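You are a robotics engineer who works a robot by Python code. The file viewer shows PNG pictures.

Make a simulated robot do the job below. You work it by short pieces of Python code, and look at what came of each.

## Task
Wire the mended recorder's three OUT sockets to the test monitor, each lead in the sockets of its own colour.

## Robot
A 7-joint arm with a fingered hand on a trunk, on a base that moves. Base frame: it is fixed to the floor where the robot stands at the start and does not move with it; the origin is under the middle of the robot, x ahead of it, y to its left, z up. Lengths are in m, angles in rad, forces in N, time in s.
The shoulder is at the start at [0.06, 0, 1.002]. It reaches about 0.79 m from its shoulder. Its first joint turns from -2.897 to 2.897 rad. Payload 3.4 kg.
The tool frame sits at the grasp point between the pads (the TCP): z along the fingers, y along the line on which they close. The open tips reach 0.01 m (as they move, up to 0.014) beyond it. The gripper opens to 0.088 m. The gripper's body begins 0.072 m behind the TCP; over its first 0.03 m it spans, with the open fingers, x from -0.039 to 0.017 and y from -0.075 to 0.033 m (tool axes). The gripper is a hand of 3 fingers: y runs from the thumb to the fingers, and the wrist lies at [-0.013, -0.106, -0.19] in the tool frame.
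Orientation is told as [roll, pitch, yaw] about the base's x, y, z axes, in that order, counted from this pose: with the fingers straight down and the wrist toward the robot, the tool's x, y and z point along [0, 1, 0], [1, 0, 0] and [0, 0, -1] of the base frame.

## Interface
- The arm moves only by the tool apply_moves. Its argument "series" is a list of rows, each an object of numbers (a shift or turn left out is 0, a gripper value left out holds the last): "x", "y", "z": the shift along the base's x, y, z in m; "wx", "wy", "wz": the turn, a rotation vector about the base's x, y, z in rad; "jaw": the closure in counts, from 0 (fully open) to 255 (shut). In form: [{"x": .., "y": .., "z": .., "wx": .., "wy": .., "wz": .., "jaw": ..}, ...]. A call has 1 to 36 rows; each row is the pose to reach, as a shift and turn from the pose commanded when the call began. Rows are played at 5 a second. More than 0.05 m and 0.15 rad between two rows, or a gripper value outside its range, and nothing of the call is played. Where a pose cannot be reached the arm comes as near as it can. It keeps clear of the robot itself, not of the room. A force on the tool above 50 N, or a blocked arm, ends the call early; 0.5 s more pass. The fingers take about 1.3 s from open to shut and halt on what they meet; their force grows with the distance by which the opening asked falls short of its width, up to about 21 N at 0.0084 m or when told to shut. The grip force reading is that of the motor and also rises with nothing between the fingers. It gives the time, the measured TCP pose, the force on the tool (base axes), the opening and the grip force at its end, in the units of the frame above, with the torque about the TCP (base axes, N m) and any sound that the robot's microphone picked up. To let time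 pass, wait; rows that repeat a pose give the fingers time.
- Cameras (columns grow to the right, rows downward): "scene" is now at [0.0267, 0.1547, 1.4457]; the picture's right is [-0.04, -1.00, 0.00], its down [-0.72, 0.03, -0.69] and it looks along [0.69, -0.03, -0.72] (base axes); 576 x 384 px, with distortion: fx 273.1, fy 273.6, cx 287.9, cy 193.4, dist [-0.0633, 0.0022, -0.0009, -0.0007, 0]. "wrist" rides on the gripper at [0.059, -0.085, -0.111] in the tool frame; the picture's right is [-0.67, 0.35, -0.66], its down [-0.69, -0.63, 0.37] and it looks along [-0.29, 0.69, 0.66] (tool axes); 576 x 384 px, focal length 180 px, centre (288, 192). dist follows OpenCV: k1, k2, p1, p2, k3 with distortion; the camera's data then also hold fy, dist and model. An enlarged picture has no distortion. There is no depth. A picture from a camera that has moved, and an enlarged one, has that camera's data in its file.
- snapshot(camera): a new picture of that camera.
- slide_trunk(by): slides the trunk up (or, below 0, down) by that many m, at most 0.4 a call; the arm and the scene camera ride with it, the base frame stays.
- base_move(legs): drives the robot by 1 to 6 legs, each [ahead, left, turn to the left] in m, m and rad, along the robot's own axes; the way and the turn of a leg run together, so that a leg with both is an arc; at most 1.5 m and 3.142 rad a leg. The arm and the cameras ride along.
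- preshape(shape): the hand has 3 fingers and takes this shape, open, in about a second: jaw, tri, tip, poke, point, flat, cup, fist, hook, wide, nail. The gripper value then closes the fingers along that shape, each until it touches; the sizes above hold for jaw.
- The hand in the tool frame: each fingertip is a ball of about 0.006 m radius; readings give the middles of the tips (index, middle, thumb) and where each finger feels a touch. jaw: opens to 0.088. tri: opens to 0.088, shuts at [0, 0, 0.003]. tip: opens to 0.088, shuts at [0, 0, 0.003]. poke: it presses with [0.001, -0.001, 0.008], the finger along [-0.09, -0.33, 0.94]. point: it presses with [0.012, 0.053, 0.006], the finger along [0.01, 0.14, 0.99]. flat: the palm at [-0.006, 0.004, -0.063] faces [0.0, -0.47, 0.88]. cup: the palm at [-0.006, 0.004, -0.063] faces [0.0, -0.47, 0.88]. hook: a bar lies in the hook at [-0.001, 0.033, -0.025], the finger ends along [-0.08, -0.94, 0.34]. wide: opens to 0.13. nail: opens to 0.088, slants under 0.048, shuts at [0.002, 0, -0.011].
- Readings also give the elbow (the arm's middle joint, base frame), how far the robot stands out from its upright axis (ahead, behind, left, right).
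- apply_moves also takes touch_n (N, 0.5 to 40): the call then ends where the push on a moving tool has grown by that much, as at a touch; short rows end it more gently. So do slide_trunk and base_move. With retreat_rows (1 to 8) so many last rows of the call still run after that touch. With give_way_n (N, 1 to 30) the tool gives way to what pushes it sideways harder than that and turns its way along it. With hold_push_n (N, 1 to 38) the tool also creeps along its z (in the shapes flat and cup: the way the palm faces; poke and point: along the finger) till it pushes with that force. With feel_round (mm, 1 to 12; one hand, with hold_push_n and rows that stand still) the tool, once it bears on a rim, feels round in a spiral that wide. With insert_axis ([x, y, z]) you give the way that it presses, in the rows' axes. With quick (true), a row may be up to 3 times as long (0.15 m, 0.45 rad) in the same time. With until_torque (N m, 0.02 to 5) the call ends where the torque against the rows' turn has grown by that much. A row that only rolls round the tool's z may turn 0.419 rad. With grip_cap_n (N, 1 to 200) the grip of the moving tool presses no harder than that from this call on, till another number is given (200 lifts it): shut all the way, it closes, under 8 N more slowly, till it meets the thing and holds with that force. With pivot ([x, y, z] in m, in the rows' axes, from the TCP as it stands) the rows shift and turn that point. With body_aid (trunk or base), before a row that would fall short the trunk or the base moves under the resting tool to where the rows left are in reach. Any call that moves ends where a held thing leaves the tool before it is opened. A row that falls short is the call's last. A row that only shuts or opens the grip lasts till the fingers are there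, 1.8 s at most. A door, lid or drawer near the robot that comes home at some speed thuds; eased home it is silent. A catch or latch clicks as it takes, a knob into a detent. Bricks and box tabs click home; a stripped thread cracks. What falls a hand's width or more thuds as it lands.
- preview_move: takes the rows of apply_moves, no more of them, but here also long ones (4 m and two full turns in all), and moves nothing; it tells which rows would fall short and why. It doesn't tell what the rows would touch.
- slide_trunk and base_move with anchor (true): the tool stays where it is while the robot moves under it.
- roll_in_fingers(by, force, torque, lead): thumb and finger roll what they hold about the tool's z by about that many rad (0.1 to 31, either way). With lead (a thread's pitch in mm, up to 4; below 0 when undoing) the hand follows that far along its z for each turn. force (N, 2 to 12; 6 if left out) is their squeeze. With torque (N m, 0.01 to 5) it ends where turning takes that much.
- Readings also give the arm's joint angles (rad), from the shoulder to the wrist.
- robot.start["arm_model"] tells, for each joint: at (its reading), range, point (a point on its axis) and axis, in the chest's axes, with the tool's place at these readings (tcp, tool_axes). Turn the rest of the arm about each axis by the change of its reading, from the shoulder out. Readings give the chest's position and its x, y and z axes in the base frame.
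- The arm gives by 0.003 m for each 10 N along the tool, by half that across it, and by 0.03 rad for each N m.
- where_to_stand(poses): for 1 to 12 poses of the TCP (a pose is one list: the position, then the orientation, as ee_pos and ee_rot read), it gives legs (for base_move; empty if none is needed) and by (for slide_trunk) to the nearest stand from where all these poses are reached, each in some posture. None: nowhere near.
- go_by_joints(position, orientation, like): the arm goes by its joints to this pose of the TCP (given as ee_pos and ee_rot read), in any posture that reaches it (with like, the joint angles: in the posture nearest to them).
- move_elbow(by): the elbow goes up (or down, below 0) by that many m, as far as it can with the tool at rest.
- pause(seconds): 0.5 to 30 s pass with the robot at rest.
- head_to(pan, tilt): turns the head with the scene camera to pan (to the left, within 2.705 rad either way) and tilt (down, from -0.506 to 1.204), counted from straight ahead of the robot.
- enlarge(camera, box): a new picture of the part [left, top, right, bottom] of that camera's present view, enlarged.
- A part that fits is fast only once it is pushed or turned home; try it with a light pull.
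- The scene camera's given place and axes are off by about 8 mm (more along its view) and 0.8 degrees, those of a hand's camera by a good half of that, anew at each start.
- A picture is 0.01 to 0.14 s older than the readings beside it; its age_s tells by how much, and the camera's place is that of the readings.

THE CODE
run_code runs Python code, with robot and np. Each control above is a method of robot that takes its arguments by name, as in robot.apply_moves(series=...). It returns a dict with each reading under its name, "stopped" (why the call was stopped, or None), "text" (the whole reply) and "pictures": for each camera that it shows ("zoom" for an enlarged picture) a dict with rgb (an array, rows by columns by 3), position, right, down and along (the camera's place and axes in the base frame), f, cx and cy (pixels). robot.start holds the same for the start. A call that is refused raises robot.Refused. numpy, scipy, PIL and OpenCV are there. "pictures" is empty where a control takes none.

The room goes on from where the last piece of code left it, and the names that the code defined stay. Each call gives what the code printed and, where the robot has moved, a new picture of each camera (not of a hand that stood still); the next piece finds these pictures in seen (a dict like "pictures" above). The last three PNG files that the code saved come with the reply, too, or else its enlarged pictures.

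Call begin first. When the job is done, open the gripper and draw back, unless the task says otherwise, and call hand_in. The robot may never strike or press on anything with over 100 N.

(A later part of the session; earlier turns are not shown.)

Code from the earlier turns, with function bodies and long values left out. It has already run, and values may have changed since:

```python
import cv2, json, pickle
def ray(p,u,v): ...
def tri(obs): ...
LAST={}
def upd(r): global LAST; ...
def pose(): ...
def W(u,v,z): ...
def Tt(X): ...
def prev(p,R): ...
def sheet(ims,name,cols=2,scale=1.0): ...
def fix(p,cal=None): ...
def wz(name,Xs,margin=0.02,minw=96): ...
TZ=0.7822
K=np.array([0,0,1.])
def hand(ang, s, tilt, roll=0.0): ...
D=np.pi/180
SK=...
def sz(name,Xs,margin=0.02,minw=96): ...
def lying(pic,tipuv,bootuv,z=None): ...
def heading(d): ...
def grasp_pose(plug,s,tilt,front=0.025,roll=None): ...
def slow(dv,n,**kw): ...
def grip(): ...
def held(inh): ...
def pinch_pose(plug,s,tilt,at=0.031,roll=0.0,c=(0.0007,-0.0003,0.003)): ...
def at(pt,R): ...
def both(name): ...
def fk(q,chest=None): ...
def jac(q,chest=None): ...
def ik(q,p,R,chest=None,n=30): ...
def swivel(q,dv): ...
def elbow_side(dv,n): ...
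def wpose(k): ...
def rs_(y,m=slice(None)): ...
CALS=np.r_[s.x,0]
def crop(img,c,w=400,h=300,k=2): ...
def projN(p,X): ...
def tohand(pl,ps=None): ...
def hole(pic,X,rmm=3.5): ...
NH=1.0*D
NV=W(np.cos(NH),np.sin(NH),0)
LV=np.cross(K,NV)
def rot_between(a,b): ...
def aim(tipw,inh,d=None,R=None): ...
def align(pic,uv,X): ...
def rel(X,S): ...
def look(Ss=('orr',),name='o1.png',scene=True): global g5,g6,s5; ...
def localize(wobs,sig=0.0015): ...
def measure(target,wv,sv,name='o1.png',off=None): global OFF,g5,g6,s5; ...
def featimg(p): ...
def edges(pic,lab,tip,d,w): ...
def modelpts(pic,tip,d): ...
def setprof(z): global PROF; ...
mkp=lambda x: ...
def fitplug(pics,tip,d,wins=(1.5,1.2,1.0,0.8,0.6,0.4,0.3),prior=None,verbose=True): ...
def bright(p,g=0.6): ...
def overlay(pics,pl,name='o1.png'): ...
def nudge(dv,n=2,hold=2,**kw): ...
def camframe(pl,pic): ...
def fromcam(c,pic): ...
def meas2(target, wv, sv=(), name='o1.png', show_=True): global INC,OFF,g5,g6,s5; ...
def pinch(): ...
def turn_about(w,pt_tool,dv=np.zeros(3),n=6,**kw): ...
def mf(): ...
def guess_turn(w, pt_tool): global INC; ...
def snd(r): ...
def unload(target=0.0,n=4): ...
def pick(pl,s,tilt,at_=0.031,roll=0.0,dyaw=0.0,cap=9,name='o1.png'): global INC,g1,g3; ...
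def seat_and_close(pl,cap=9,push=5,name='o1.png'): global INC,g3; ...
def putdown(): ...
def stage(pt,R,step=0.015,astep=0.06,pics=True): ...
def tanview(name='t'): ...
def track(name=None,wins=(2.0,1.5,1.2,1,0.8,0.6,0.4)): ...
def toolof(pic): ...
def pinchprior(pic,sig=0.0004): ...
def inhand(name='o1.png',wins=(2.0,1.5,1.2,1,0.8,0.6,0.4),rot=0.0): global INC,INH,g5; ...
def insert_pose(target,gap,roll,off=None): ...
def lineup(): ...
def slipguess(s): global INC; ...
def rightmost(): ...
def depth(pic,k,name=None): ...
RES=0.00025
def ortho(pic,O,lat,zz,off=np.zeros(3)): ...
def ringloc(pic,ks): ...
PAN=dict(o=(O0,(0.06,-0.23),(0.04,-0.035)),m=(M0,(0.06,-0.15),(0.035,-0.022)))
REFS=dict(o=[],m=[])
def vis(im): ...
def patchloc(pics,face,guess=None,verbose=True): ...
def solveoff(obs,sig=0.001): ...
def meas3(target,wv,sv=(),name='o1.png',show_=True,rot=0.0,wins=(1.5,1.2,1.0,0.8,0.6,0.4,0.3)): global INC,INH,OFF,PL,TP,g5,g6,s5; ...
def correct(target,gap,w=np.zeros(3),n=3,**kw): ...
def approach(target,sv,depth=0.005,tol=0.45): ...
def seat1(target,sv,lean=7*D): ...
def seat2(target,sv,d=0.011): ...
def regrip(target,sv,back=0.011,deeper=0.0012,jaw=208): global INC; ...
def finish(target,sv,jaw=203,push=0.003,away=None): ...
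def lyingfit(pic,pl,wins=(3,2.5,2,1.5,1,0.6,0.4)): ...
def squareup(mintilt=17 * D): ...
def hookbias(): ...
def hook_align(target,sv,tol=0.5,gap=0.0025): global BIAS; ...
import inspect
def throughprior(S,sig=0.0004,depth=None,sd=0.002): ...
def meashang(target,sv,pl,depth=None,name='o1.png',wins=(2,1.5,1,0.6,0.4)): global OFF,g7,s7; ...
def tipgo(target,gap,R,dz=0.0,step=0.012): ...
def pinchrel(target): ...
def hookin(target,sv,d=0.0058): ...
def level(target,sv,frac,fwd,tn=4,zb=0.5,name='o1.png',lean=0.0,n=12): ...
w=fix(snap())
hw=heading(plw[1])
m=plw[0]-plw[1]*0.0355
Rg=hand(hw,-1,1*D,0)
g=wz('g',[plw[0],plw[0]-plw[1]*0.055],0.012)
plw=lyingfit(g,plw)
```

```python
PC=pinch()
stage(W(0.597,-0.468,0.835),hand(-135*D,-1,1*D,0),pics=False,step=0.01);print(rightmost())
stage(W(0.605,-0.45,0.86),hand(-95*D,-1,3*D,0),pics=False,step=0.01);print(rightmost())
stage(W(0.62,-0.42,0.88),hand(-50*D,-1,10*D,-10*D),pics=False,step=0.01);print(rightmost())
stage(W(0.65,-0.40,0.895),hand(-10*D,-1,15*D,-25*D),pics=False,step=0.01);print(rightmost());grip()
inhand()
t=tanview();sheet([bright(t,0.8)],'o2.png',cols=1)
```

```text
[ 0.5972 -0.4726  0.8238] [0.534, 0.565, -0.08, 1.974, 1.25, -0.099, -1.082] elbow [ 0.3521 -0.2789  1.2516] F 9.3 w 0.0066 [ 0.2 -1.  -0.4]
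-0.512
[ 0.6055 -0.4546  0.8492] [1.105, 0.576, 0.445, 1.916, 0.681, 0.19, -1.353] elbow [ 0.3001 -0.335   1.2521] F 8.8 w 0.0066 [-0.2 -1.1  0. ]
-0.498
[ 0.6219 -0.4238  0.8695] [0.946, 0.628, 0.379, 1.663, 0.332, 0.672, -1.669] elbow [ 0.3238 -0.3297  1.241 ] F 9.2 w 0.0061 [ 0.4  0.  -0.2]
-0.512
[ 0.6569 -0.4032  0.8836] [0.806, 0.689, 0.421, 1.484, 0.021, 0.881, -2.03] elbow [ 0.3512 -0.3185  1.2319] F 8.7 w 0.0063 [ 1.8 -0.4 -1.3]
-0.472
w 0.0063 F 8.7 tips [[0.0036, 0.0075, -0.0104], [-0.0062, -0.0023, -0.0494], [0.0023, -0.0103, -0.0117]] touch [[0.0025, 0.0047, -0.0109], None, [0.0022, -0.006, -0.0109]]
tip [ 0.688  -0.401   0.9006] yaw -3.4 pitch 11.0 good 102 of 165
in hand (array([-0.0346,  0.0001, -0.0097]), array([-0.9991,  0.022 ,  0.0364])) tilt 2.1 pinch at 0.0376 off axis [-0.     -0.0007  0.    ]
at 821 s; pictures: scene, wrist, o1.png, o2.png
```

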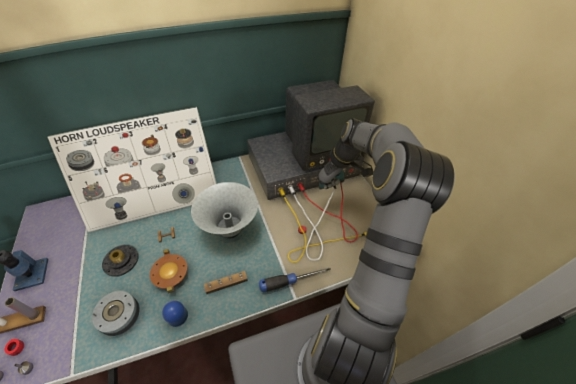

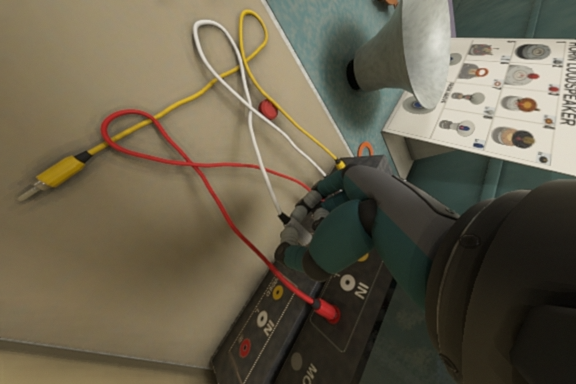

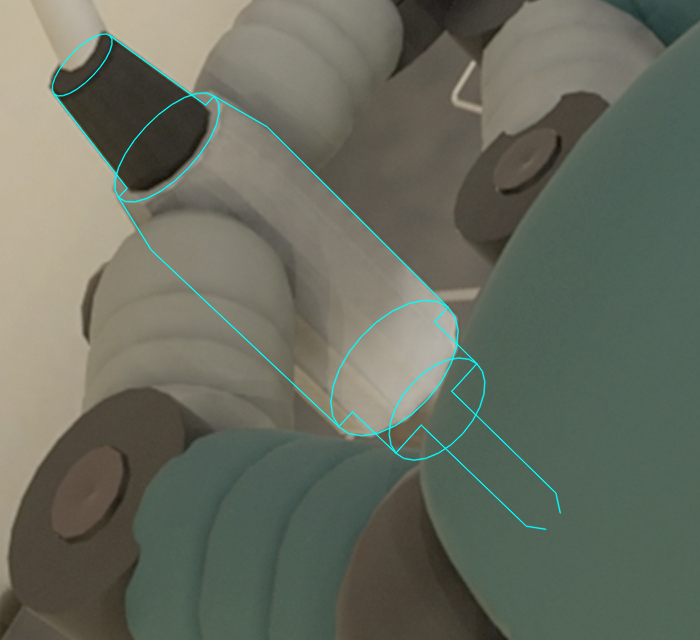

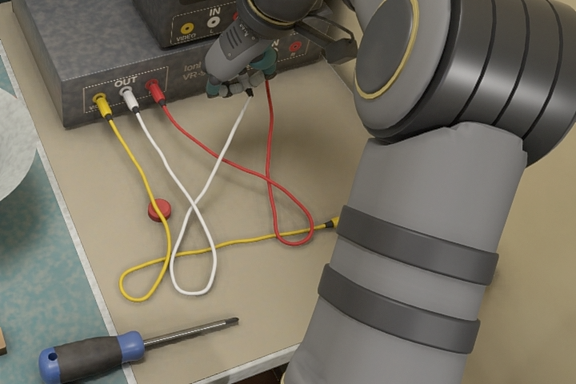

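```python
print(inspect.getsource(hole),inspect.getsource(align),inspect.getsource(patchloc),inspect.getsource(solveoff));print({k:Tt(v) for k,v in SK.items()})
s=fix(sz('s',[SK['my'],W(0.745,-0.53,0.82),SK['orr']],0.015),CALS);sheet([bright(s,0.8)],'o1.png',cols=1)
```

```text
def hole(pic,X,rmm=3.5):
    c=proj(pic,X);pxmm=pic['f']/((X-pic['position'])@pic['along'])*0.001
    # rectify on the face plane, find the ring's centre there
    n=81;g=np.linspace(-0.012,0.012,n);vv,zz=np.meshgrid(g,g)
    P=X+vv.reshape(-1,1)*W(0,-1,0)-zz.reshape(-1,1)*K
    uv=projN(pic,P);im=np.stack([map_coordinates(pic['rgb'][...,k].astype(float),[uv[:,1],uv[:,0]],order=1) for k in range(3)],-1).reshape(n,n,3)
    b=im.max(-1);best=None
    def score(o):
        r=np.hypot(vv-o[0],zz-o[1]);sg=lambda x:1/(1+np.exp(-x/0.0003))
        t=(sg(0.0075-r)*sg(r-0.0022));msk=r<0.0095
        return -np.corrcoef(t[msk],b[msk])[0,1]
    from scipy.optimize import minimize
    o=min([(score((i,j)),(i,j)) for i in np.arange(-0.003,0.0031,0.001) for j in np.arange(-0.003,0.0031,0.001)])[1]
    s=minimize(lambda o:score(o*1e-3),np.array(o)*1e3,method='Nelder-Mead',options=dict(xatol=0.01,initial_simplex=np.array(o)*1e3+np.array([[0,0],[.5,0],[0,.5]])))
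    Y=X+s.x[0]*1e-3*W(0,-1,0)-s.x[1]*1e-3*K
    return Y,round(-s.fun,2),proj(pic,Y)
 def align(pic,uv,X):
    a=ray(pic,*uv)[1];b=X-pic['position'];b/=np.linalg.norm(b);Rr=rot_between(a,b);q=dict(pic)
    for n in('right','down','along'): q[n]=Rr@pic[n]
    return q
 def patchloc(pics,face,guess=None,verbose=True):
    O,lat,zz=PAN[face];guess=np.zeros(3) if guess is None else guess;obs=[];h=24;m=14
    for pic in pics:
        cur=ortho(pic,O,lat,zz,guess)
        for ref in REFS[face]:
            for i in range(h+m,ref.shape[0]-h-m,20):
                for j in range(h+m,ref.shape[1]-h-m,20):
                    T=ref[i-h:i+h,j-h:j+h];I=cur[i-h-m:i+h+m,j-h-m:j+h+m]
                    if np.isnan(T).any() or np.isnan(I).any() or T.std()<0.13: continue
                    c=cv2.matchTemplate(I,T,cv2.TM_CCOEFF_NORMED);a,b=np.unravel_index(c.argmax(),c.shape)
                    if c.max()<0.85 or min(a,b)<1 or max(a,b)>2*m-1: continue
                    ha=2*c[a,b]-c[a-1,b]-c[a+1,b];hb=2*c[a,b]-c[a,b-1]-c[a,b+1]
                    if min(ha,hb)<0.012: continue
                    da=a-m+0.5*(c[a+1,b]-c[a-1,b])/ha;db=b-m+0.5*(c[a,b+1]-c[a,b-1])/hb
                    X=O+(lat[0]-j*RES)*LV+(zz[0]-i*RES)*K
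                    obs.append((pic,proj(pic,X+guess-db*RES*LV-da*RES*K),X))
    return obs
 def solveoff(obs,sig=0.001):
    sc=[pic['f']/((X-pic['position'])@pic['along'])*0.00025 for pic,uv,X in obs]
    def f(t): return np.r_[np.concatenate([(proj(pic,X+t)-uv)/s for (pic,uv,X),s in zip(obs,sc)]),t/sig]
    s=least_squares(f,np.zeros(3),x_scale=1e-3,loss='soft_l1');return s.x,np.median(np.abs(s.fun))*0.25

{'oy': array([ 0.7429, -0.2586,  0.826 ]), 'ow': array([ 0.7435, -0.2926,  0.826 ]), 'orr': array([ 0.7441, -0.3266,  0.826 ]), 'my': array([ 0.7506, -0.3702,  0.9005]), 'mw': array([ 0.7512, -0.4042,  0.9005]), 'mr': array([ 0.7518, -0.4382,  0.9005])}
at 821 s; pictures: o1.png
```

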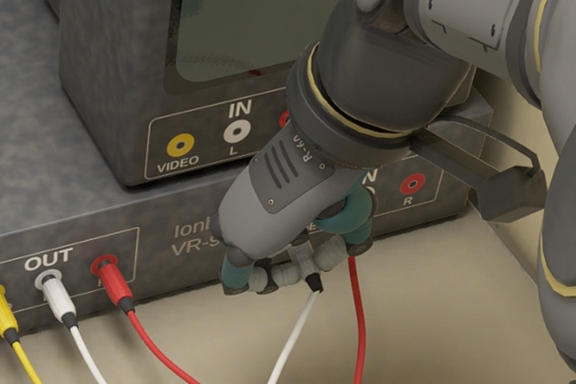

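```python
Y,c,uv=hole(s,SK['mw']+K*0.002);print(c,rel(Y,SK['mw']));s2=align(s,uv,SK['mw'])
Y,c,uv=hole(s2,SK['my']);print(c,rel(Y,SK['my']))
o,d=ray(s2,413,184);X=o+d*((SK['ow']-o)@NV)/(d@NV)
Y,c,uv=hole(s2,X);print(c,Tt(Y))
SK['ir']=Y;SK['iw']=Y+LV*0.034;SK['iy']=Y+LV*0.068
OFF=np.array(K*-0.001)
Rg=hand(NH,-1,16*D,-30*D)
tipgo('mw',0.04,Rg,dz=0.003);grip()
tipgo('mw',0.018,Rg,dz=0.003,step=0.006);grip();print(mf())
meas3('mw',None,['iy','iw','my'],name='o1.png');print(LAST['joint angles'],Tt(LAST['elbow']))
s=fix(sz('s',[SK['my'],SK['mr']-NV*0.05,SK['iw']],0.02),CALS);g=wz('g',[SK['mr'],SK['mr']-NV*0.07,PL[0]-PL[1]*0.05],0.015);sheet([bright(s,0.8),bright(g,0.7)],'o2.png')
```

```text
0.93 [0.  0.8 2.3]
0.93 [-0.  -0.  -0.2]
0.92 [ 0.7476 -0.5266  0.8277]
w 0.0063 F 8.4 tips [[0.0036, 0.0075, -0.0104], [-0.0062, -0.0023, -0.0494], [0.0023, -0.0103, -0.0117]] touch [[0.0032, 0.0056, -0.0116], None, [0.0016, -0.0072, -0.0107]]
w 0.0063 F 9.4 tips [[0.0036, 0.0075, -0.0104], [-0.0062, -0.0023, -0.0494], [0.0023, -0.0103, -0.0117]] touch [[0.0029, 0.0053, -0.0115], None, [0.0023, -0.0069, -0.0111]]
(array([ 0.3, -0.1, -0.9]), array([0.01, 0.04, 0.01]))
tip [ 0.7305 -0.4058  0.9018] yaw 9.3 pitch 10.5 good 183 of 324
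off [ 0.  0. -1.] 3 TIP rel [-20.7  -1.3   2.3] tilt 2.9 pinch 0.037 ahead u 0.722 right -0.47
[0.714, 0.836, 0.41, 1.229, -0.094, 0.981, -2.145] [ 0.3788 -0.3203  1.1979]
at 823 s; pictures: scene, wrist, o1.png, o2.png
```

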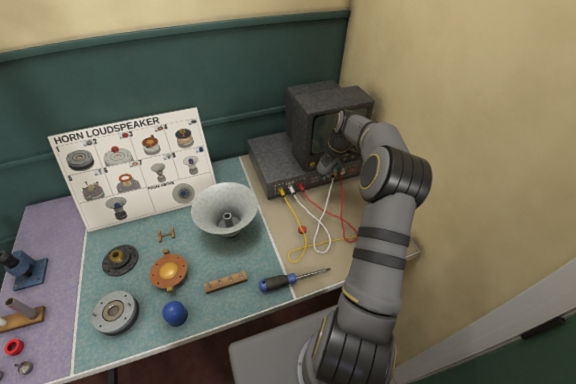

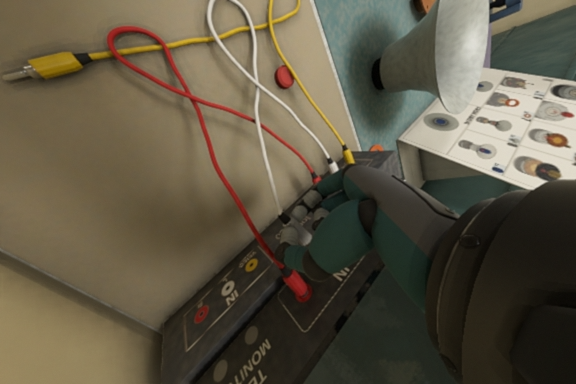

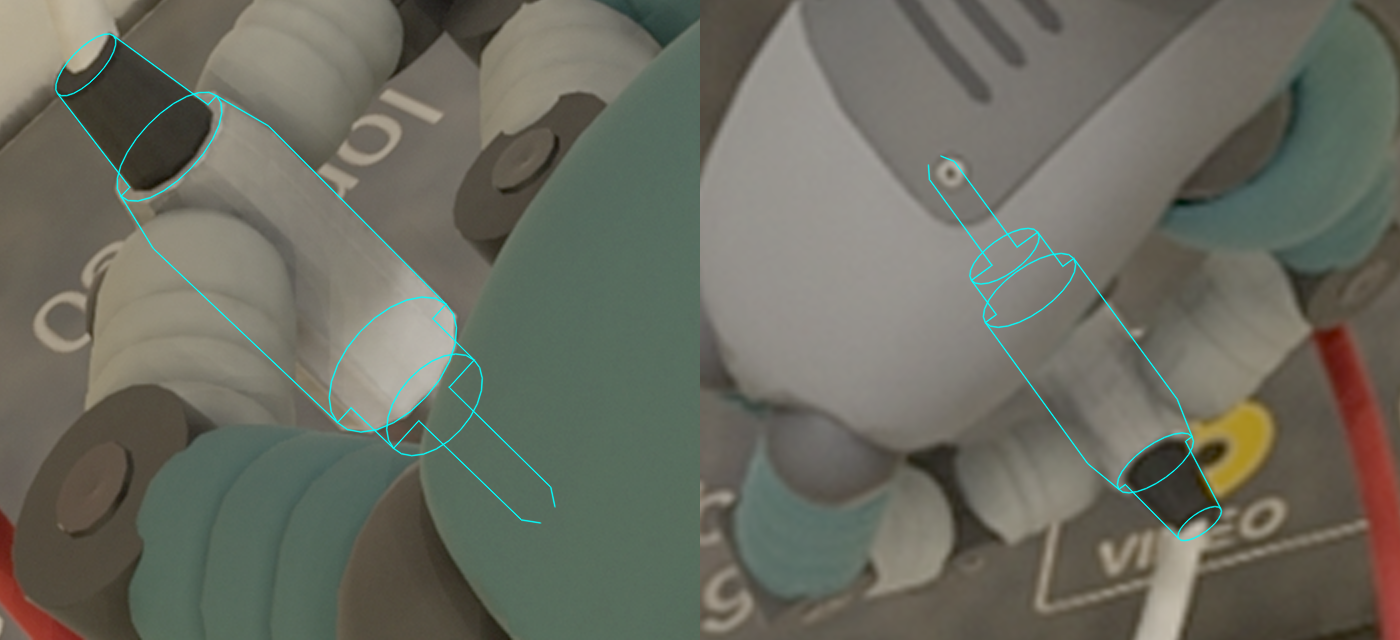

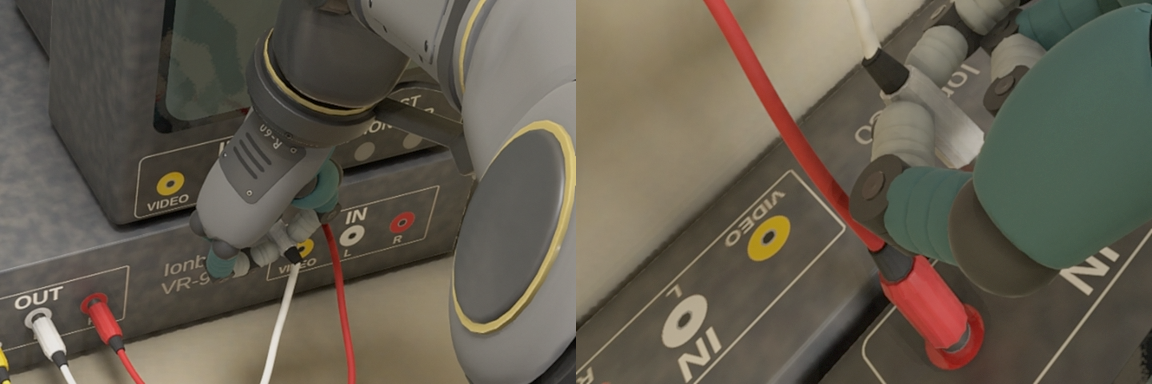

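```python
print(Tt(PAN['m'][0]),PAN['m'][1],PAN['m'][2],RES,[r.shape for r in REFS['m']])
S=SK['mr']
ga=wz('ga',[S-LV*0.025,S-LV*0.075],0.014);gb=wz('gb',[SK['mw']+K*0.02,SK['mr']+K*0.025,SK['mr']-LV*0.02-K*0.02],0.006)
for pics in ([ga],[gb],[ga,gb]):
    obs=patchloc(pics,'m',OFF);print(len(obs),[tuple(rel(o[2],SK['mw'])[1:].round()) for o in obs])
    if len(obs)>=2: o,e=solveoff(obs);print(rel(o,0*o),e)
gc=wz('gc',[SK['iy'],SK['ir']],0.014)
for k in ('iy','iw','ir'):
    Y,c,uv=hole(gc,SK[k]);print(k,c,rel(Y,SK[k]))
ref=np.nan_to_num(REFS['m'][0]);ref=np.clip(128+60*ref,0,255).astype(np.uint8)
sheet([bright(ga),bright(gb),bright(gc),cv2.resize(np.dstack([ref]*3),(576,int(576*ref.shape[0]/ref.shape[1])))],'o1.png')
```

```text
[ 0.7512 -0.4042  0.9005] (0.06, -0.15) (0.035, -0.022) 0.00025 [(228, 840)]
16 [(np.float64(-54.0), np.float64(26.0)), (np.float64(-50.0), np.float64(20.0)), (np.float64(-54.0), np.float64(20.0)), (np.float64(-44.0), np.float64(10.0)), (np.float64(-74.0), np.float64(10.0)), (np.float64(-80.0), np.float64(10.0)), (np.float64(-84.0), np.float64(10.0)), (np.float64(-74.0), np.float64(6.0)), (np.float64(-80.0), np.float64(6.0)), (np.float64(-84.0), np.float64(6.0)), (np.float64(-80.0), np.float64(0.0)), (np.float64(-84.0), np.float64(0.0)), (np.float64(-90.0), np.float64(0.0)), (np.float64(-80.0), np.float64(-4.0)), (np.float64(-94.0), np.float64(-4.0)), (np.float64(-90.0), np.float64(-10.0))]
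[ 0.3  0.9 -1.3] 0.058525079055916224
4 [(np.float64(-4.0), np.float64(20.0)), (np.float64(-10.0), np.float64(20.0)), (np.float64(-4.0), np.float64(16.0)), (np.float64(-24.0), np.float64(10.0))]
[-1.   0.6 -0.4] 0.0774093606926431
20 [(np.float64(-54.0), np.float64(26.0)), (np.float64(-50.0), np.float64(20.0)), (np.float64(-54.0), np.float64(20.0)), (np.float64(-44.0), np.float64(10.0)), (np.float64(-74.0), np.float64(10.0)), (np.float64(-80.0), np.float64(10.0)), (np.float64(-84.0), np.float64(10.0)), (np.float64(-74.0), np.float64(6.0)), (np.float64(-80.0), np.float64(6.0)), (np.float64(-84.0), np.float64(6.0)), (np.float64(-80.0), np.float64(0.0)), (np.float64(-84.0), np.float64(0.0)), (np.float64(-90.0), np.float64(0.0)), (np.float64(-80.0), np.float64(-4.0)), (np.float64(-94.0), np.float64(-4.0)), (np.float64(-90.0), np.float64(-10.0)), (np.float64(-4.0), np.float64(20.0)), (np.float64(-10.0), np.float64(20.0)), (np.float64(-4.0), np.float64(16.0)), (np.float64(-24.0), np.float64(10.0))]
[ 0.3  0.9 -1.3] 0.05027832850218875
iy 0.89 [ 0.   0.4 -0.6]
iw 0.89 [ 0.   0.7 -0.4]
ir 0.91 [ 0.   1.1 -0.3]
at 823 s; pictures: o1.png
```

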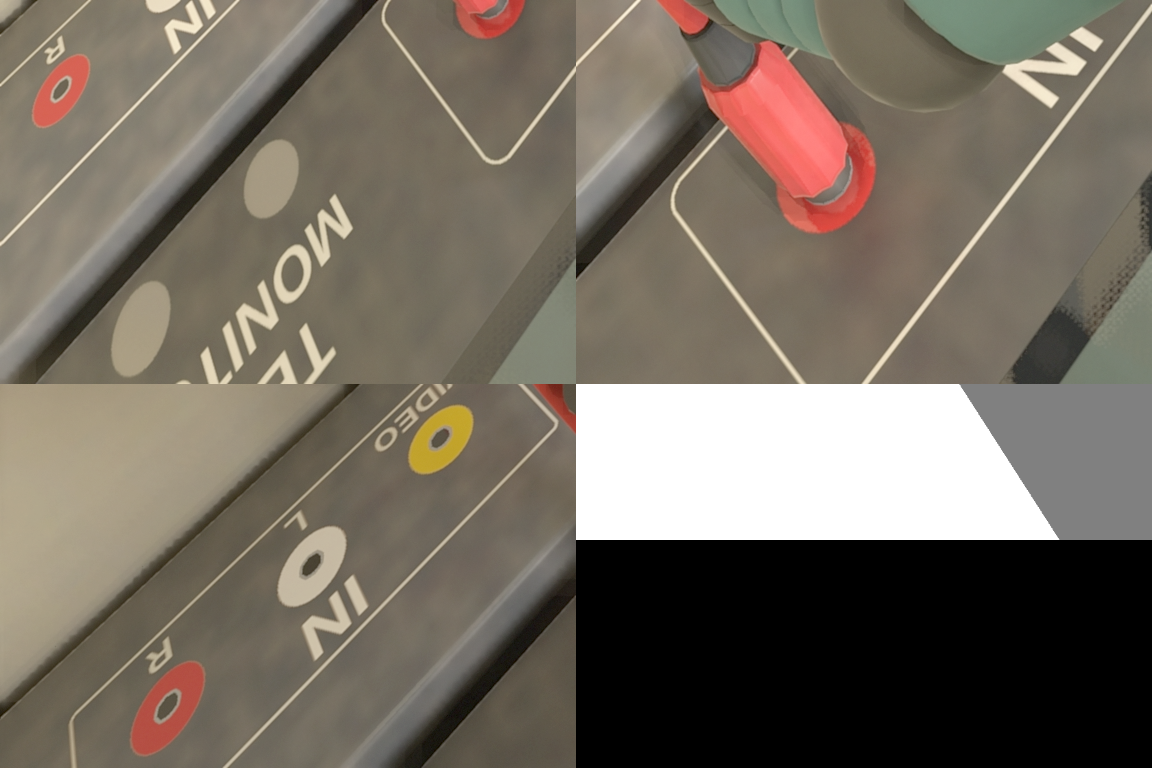

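```python
src=inspect.getsource(meas3)
src=src.replace("""    g6=wz('g6',[S-LV*0.025,S-LV*0.075],0.014)
    obs=patchloc([g6],face,OFF)""","""    obs=patchloc(refpics(),face,OFF)""")
def refpics():
    S=SK['mr']
    return [wz('ga',[S-LV*0.025,S-LV*0.075],0.014),wz('gb',[SK['mw']+K*0.02,SK['mr']+K*0.025,SK['mr']-LV*0.02-K*0.02],0.006)]
assert 'refpics' in src
exec(src);MEAS3SRC=src
meas3('mw',None,['my','iw'],show_=False)
BIAS=hookbias()+K*0.001
r=correct('mw',0.009,touch_n=2,n=6);print(r['stopped'],mf());grip()
meas3('mw',None,['my','iw'],name='o1.png')
def both2(name='o2.png'):
    s=fix(sz('s',[SK['my'],SK['mr']-NV*0.05,SK['iw']],0.01),CALS);g=wz('g',[SK['mr'],SK['mr']-NV*0.06,PL[0]-PL[1]*0.05],0.01);sheet([bright(s,0.8),bright(g,0.7)],name)
both2()
```

```text
tip [ 0.7312 -0.4056  0.9015] yaw 9.3 pitch 11.3 good 189 of 324
off [ 0.3  0.9 -1.3] 20 TIP rel [-20.3  -1.9   2.3] tilt 2.2 pinch 0.0376 ahead u 0.722 right -0.47
None (array([-0.1, -0.1, -0.4]), array([-0.01, -0.01, -0.01]))
w 0.0063 F 8.6 tips [[0.0036, 0.0075, -0.0104], [-0.0062, -0.0023, -0.0494], [0.0023, -0.0103, -0.0117]] touch [[0.0028, 0.0054, -0.0109], None, [0.0025, -0.0057, -0.0113]]
tip [ 0.7432 -0.4035  0.9016] yaw 8.8 pitch 11.4 good 178 of 324
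off [ 0.6  0.3 -0.5] 17 TIP rel [-8.6  0.5  1.6] tilt 2.3 pinch 0.0376 ahead u 0.733 right -0.47
at 825 s; pictures: scene, wrist, o1.png, o2.png
```

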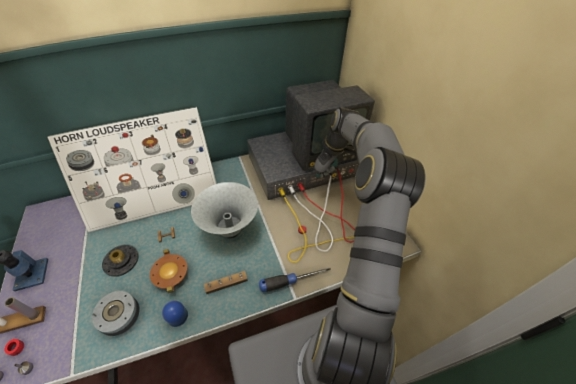

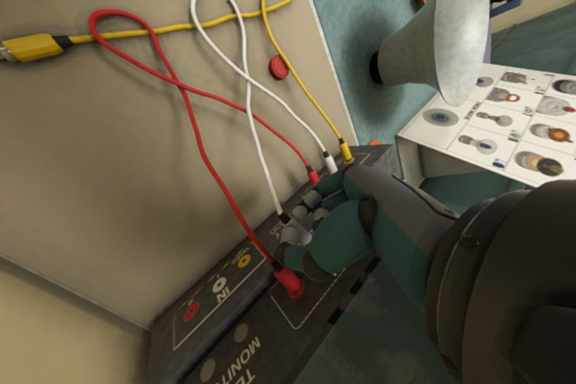

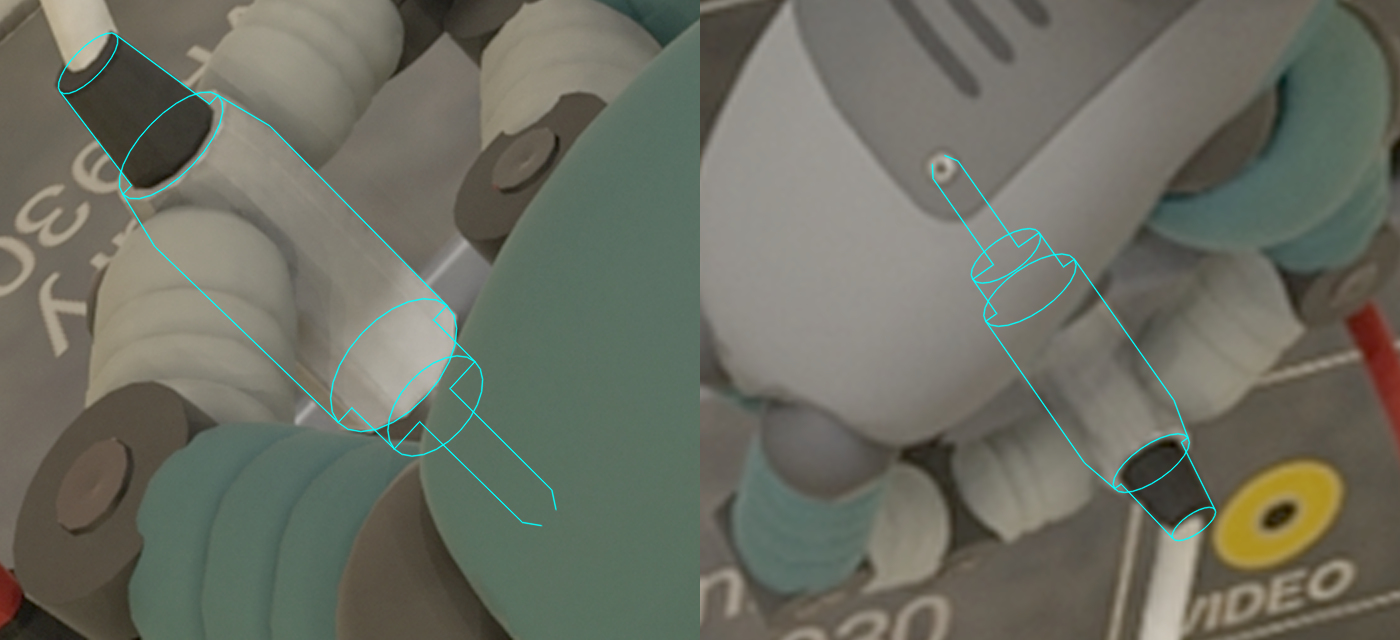

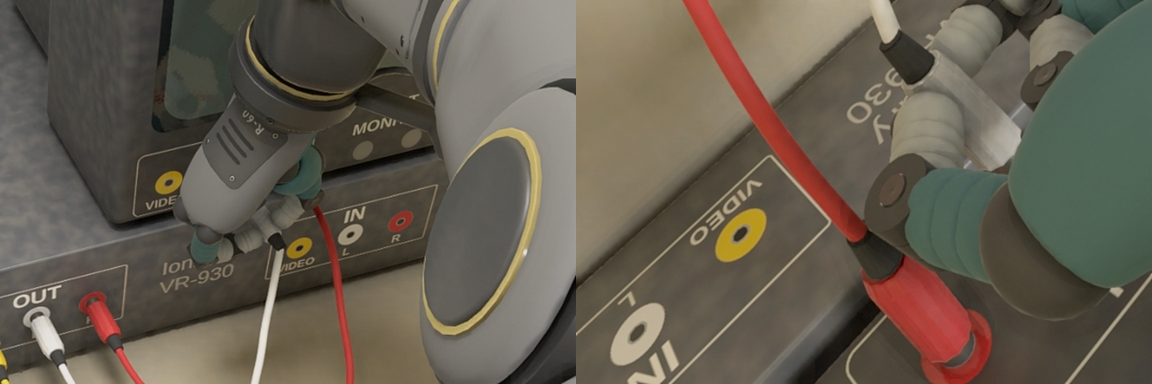

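```python
X0=SK['mr']-NV*0.045+K*0.012+LV*0.008
s=fix(sz('s',[X0,SK['iy']],0.012),CALS);Y,c,uv=hole(s,SK['iy']+K*0.002);s=align(s,uv,SK['iy']+OFF)
g=wz('g',[X0],0.016)
sheet([bright(s,0.7),bright(g,0.7)],'o1.png');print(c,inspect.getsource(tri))
```

```text
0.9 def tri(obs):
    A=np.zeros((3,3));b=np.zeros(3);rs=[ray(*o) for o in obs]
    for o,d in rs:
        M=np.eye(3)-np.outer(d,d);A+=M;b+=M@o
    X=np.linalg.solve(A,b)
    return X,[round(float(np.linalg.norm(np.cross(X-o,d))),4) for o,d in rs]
at 825 s; pictures: o1.png
```

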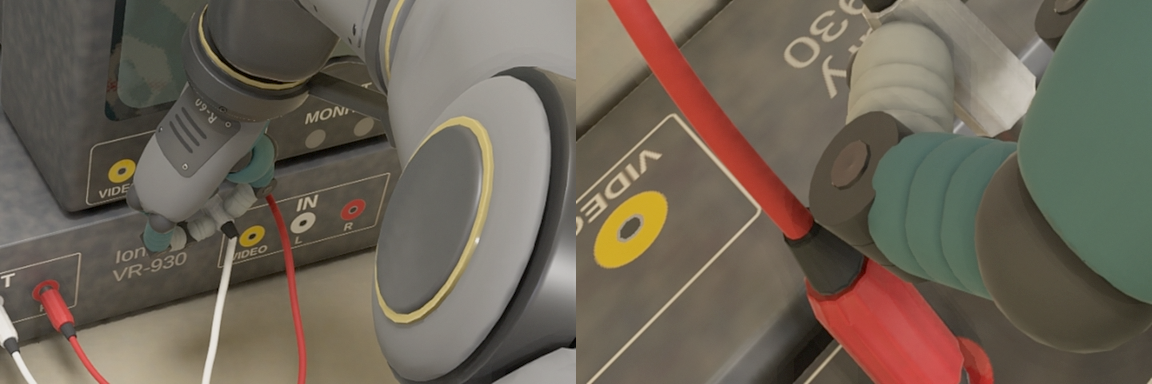

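```python
X,e=tri([(s,269.5,187),(g,274,163)]);print(e,'rel to red socket',rel(X,SK['mr']+OFF),'tool',TP[1].T@(X-TP[0]))
pxmm=g['f']/((X-g['position'])@g['along'])*0.001;print('radius mm',58/pxmm)
```

```text
[0.0006, 0.0006] rel to red socket [-53.7   7.8  15.6] tool [ 0.0091 -0.0302 -0.0207]
radius mm 6.36496435208519
at 825 s; pictures: none, as the robot has not moved
```

```python
hook_align('mw',['iy','iw']);grip();print(mf())
```

```text
tip [ 0.749  -0.4032  0.9006] yaw 8.8 pitch 11.5 good 179 of 324
off [ 0.5  0.5 -1.3] 17 TIP rel [-2.6  0.6  1.4] tilt 2.3 pinch 0.0377 ahead u 0.74 right -0.47
tip [ 0.749  -0.4033  0.9006] yaw 8.8 pitch 11.5 good 181 of 324
off [ 0.5  0.4 -1.3] 17 TIP rel [-2.7  0.6  1.5] tilt 2.3 pinch 0.0377 ahead u 0.74 right -0.47
tip [ 0.75   -0.4033  0.8993] yaw 8.8 pitch 11.5 good 179 of 324
off [ 0.4  0.7 -1.6] 18 TIP rel [-1.5  0.2  0.4] tilt 2.2 pinch 0.0377 ahead u 0.741 right -0.47
error [-1.5 -0.  -0.3]
w 0.0063 F 9.3 tips [[0.0036, 0.0075, -0.0104], [-0.0062, -0.0023, -0.0494], [0.0023, -0.0103, -0.0117]] touch [[0.0028, 0.0055, -0.0114], None, [0.0033, -0.0059, -0.011]]
(array([ 0.5, -0.1, -0.4]), array([-0.  , -0.01, -0.01]))
at 829 s; pictures: scene, wrist, o1.png
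```

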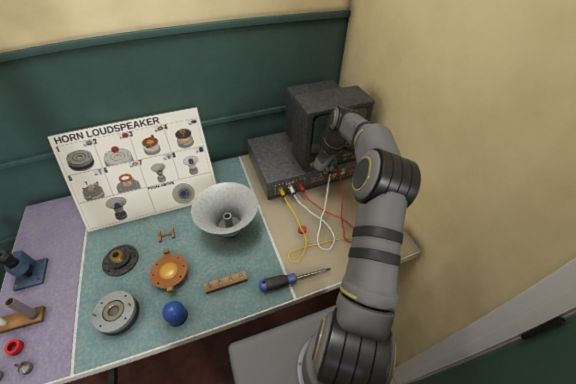

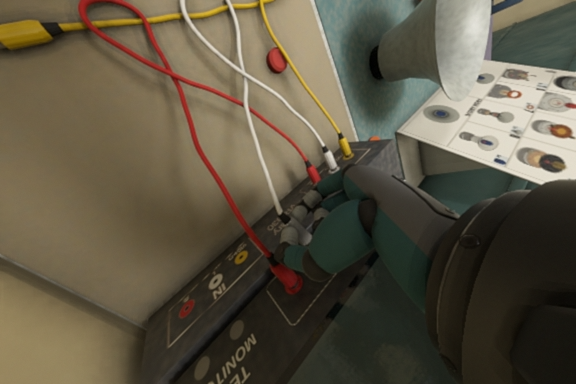

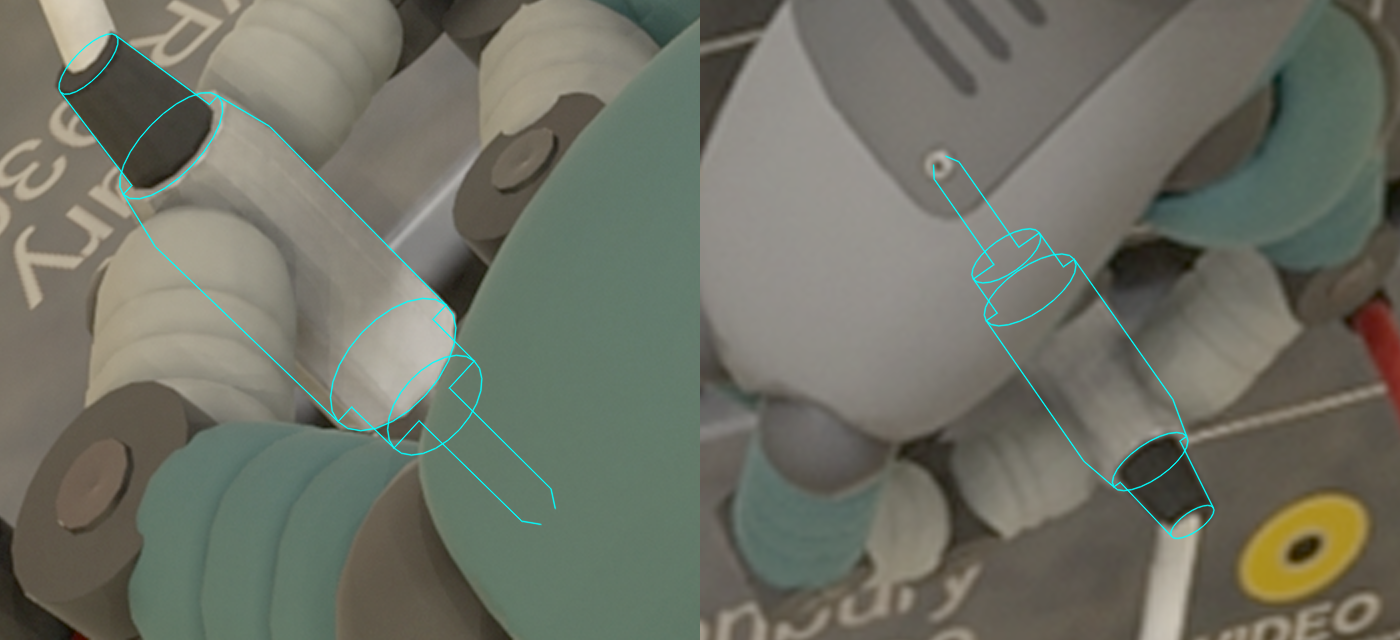

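```python
def hookin(target,sv,d=0.0058,dz=0.0,dl=0.0):
    p0=pose()[0]
    r=slow(NV*d+K*dz+LV*dl,14,touch_n=2.0);print(r['stopped'],Tt(r['force']),rel(pose()[0],p0))
    r=upd(robot.pause(seconds=0.6));print(mf());grip()
    meas3(target,None,sv,name='o1.png');print('pinch rel',pinchrel(target))
hookin('mw',['iy','iw'],d=0.005,dz=0.0005,dl=0.0002)
```

```text
stopped in row 14: the force on the tool changed by as much as was asked; the commanded pose now lies on the row's line, as far along as the tool got [-1.0875 -0.3424 -0.6   ] [ 4.5 -0.5 -0.7]
(array([-1.4,  0.1,  0.1]), array([ 0.01, -0.01,  0.02]))
w 0.0066 F 9.0 tips [[0.0036, 0.0075, -0.0104], [-0.0062, -0.0023, -0.0494], [0.0031, -0.0101, -0.0128]] touch [[0.0035, 0.0044, -0.0103], None, [0.0035, -0.0059, -0.0124]]
tip [ 0.754  -0.4028  0.9   ] yaw 8.1 pitch 13.0 good 158 of 324
off [ 0.9  1.2 -1.7] 16 TIP rel [1.9 0.1 1.2] tilt 1.3 pinch 0.0375 ahead u 0.744 right -0.47
pinch rel [-34.4  -5.1  -6.8]
at 833 s; pictures: scene, wrist, o1.png
```

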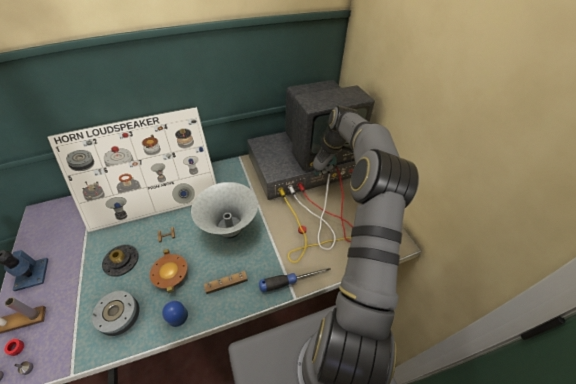

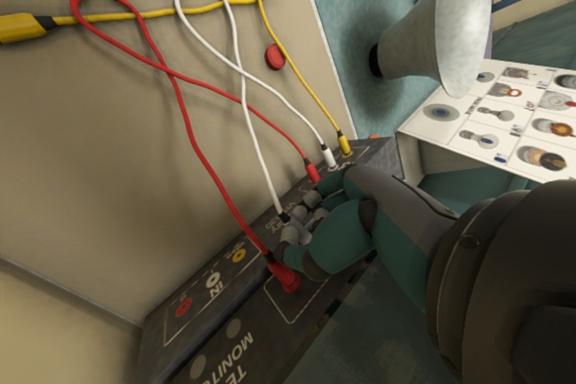

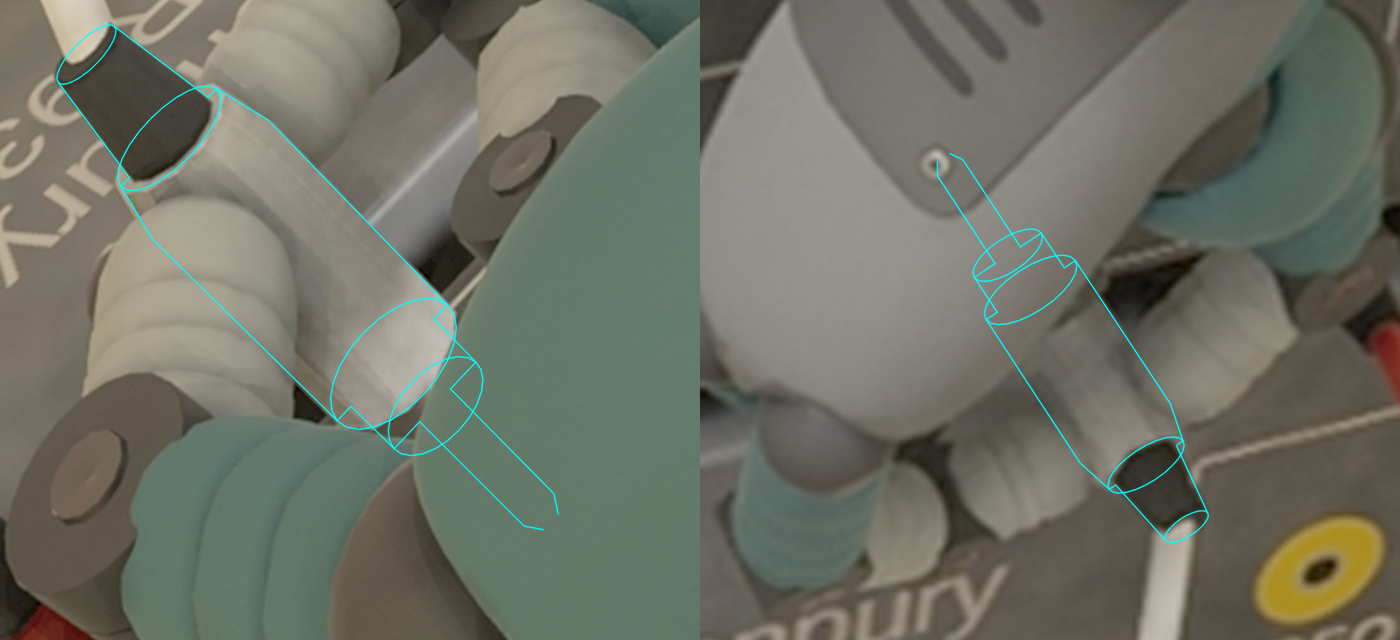

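```python
level('mw',['iy','iw'],0.6,0.0005)
```

```text
None [-1.2  0.1 -0.5] asked [0.5 3.1 4.4] went [0.3 3.5 5.2] []
(array([-1.7, -0.6, -0.3]), array([-0.  , -0.03, -0.03])) []
w 0.0053 F 8.8 tips [[0.0049, 0.0078, -0.0096], [-0.0062, -0.0023, -0.0494], [0.0027, -0.0107, -0.0121]] touch [[0.0038, 0.0043, -0.01], None, [0.0024, -0.0064, -0.0106]]
tip [ 0.754  -0.4036  0.901 ] yaw 4.9 pitch 6.1 good 187 of 324
off [ 0.6 -0.2 -0.9] 17 TIP rel [2.2 0.7 1.4] tilt 8.9 pinch 0.0372 ahead u 0.744 right -0.47
pinch rel [-34.8  -2.4  -1.9]
at 836 s; pictures: scene, wrist, o1.png
```

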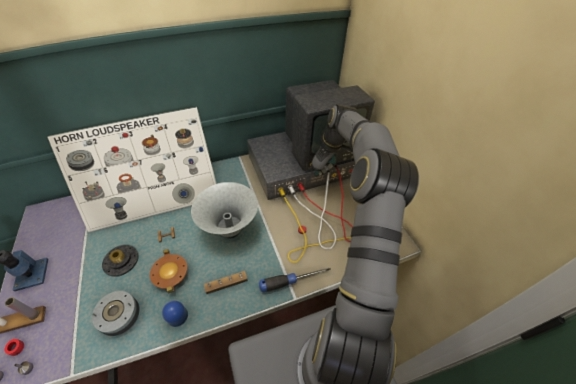

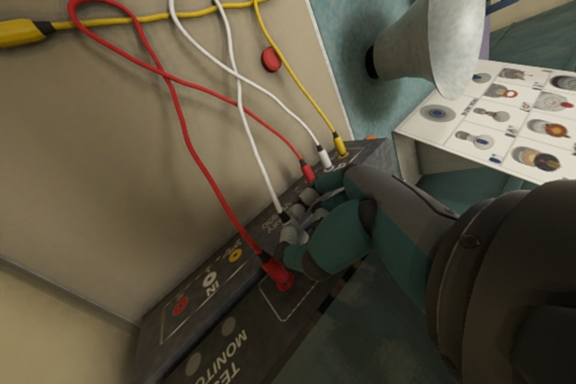

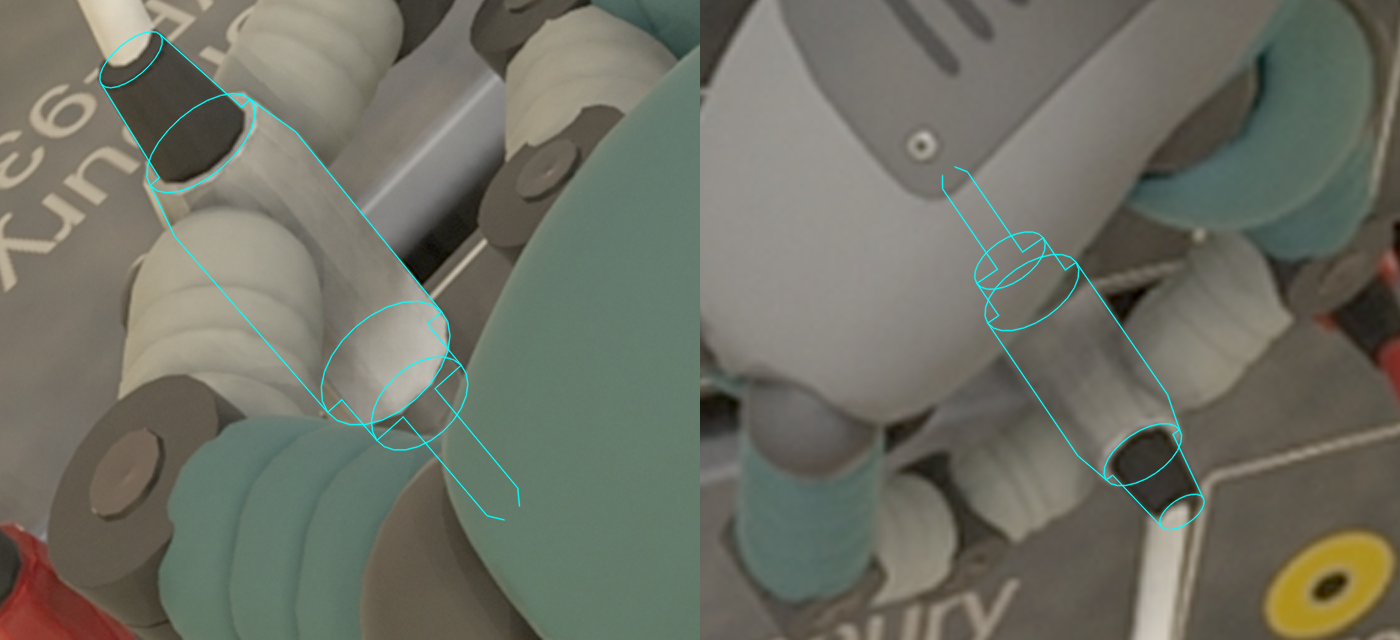

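```python
level('mw',['iy','iw'],0.9,0.002,zb=0.2)
```

```text
None [-3.  -0.4 -1.2] asked [2.  2.2 1.9] went [1.7 1.5 1.6] []
(array([-3.1, -0.2, -1.1]), array([-0.  , -0.03, -0.01])) []
w 0.0063 F 8.6 tips [[0.0044, 0.0079, -0.0108], [-0.0062, -0.0023, -0.0494], [0.0044, -0.0109, -0.0123]] touch [[0.0041, 0.0039, -0.0103], None, [0.0038, -0.0066, -0.0116]]
tip [ 0.7555 -0.4035  0.9006] yaw 2.2 pitch 3.3 good 194 of 324
off [ 0.5 -0.2 -0.8] 17 TIP rel [3.8 0.8 0.8] tilt 12.6 pinch 0.0375 ahead u 0.746 right -0.47
pinch rel [-33.6  -0.6  -0.4]
at 839 s; pictures: scene, wrist, o1.png
```

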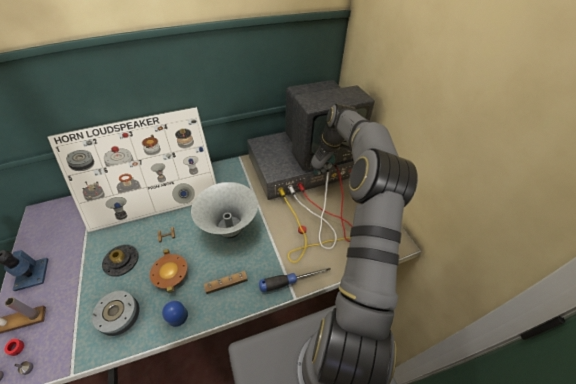

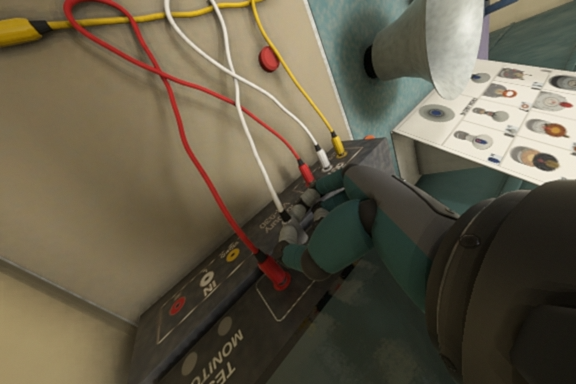

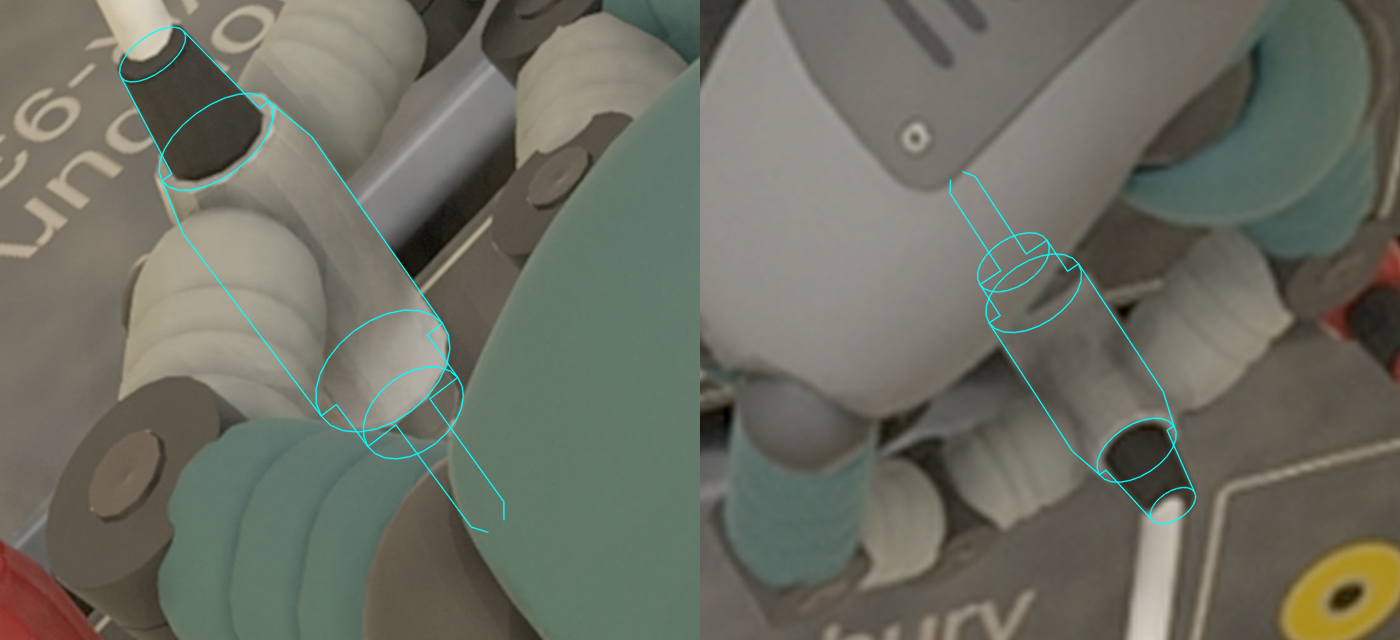

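```python
level('mw',['iy','iw'],0.8,0.0035,zb=0.2,lean=4*D,tn=5)
```

```text
None [-3.4 -0.8 -0.3] asked [3.5 0.5 0.5] went [ 1.  -0.1  1.2] []
(array([-3.2, -0.4, -1.2]), array([-0.04, -0.02,  0.01])) []
w 0.0067 F 9.6 tips [[0.0044, 0.0079, -0.0108], [-0.0062, -0.0023, -0.0494], [0.0044, -0.0109, -0.0123]] touch [[0.0036, 0.0039, -0.0099], None, [0.0044, -0.0076, -0.0123]]
tip [ 0.7585 -0.4025  0.8994] yaw 0.5 pitch 1.6 good 191 of 324
off [ 0.8  0.8 -2.3] 15 TIP rel [6.5 0.8 1.2] tilt 18.8 pinch 0.0371 ahead u 0.741 right -0.47
pinch rel [-30.6   0.4   0.8]
at 843 s; pictures: scene, wrist, o1.png
```

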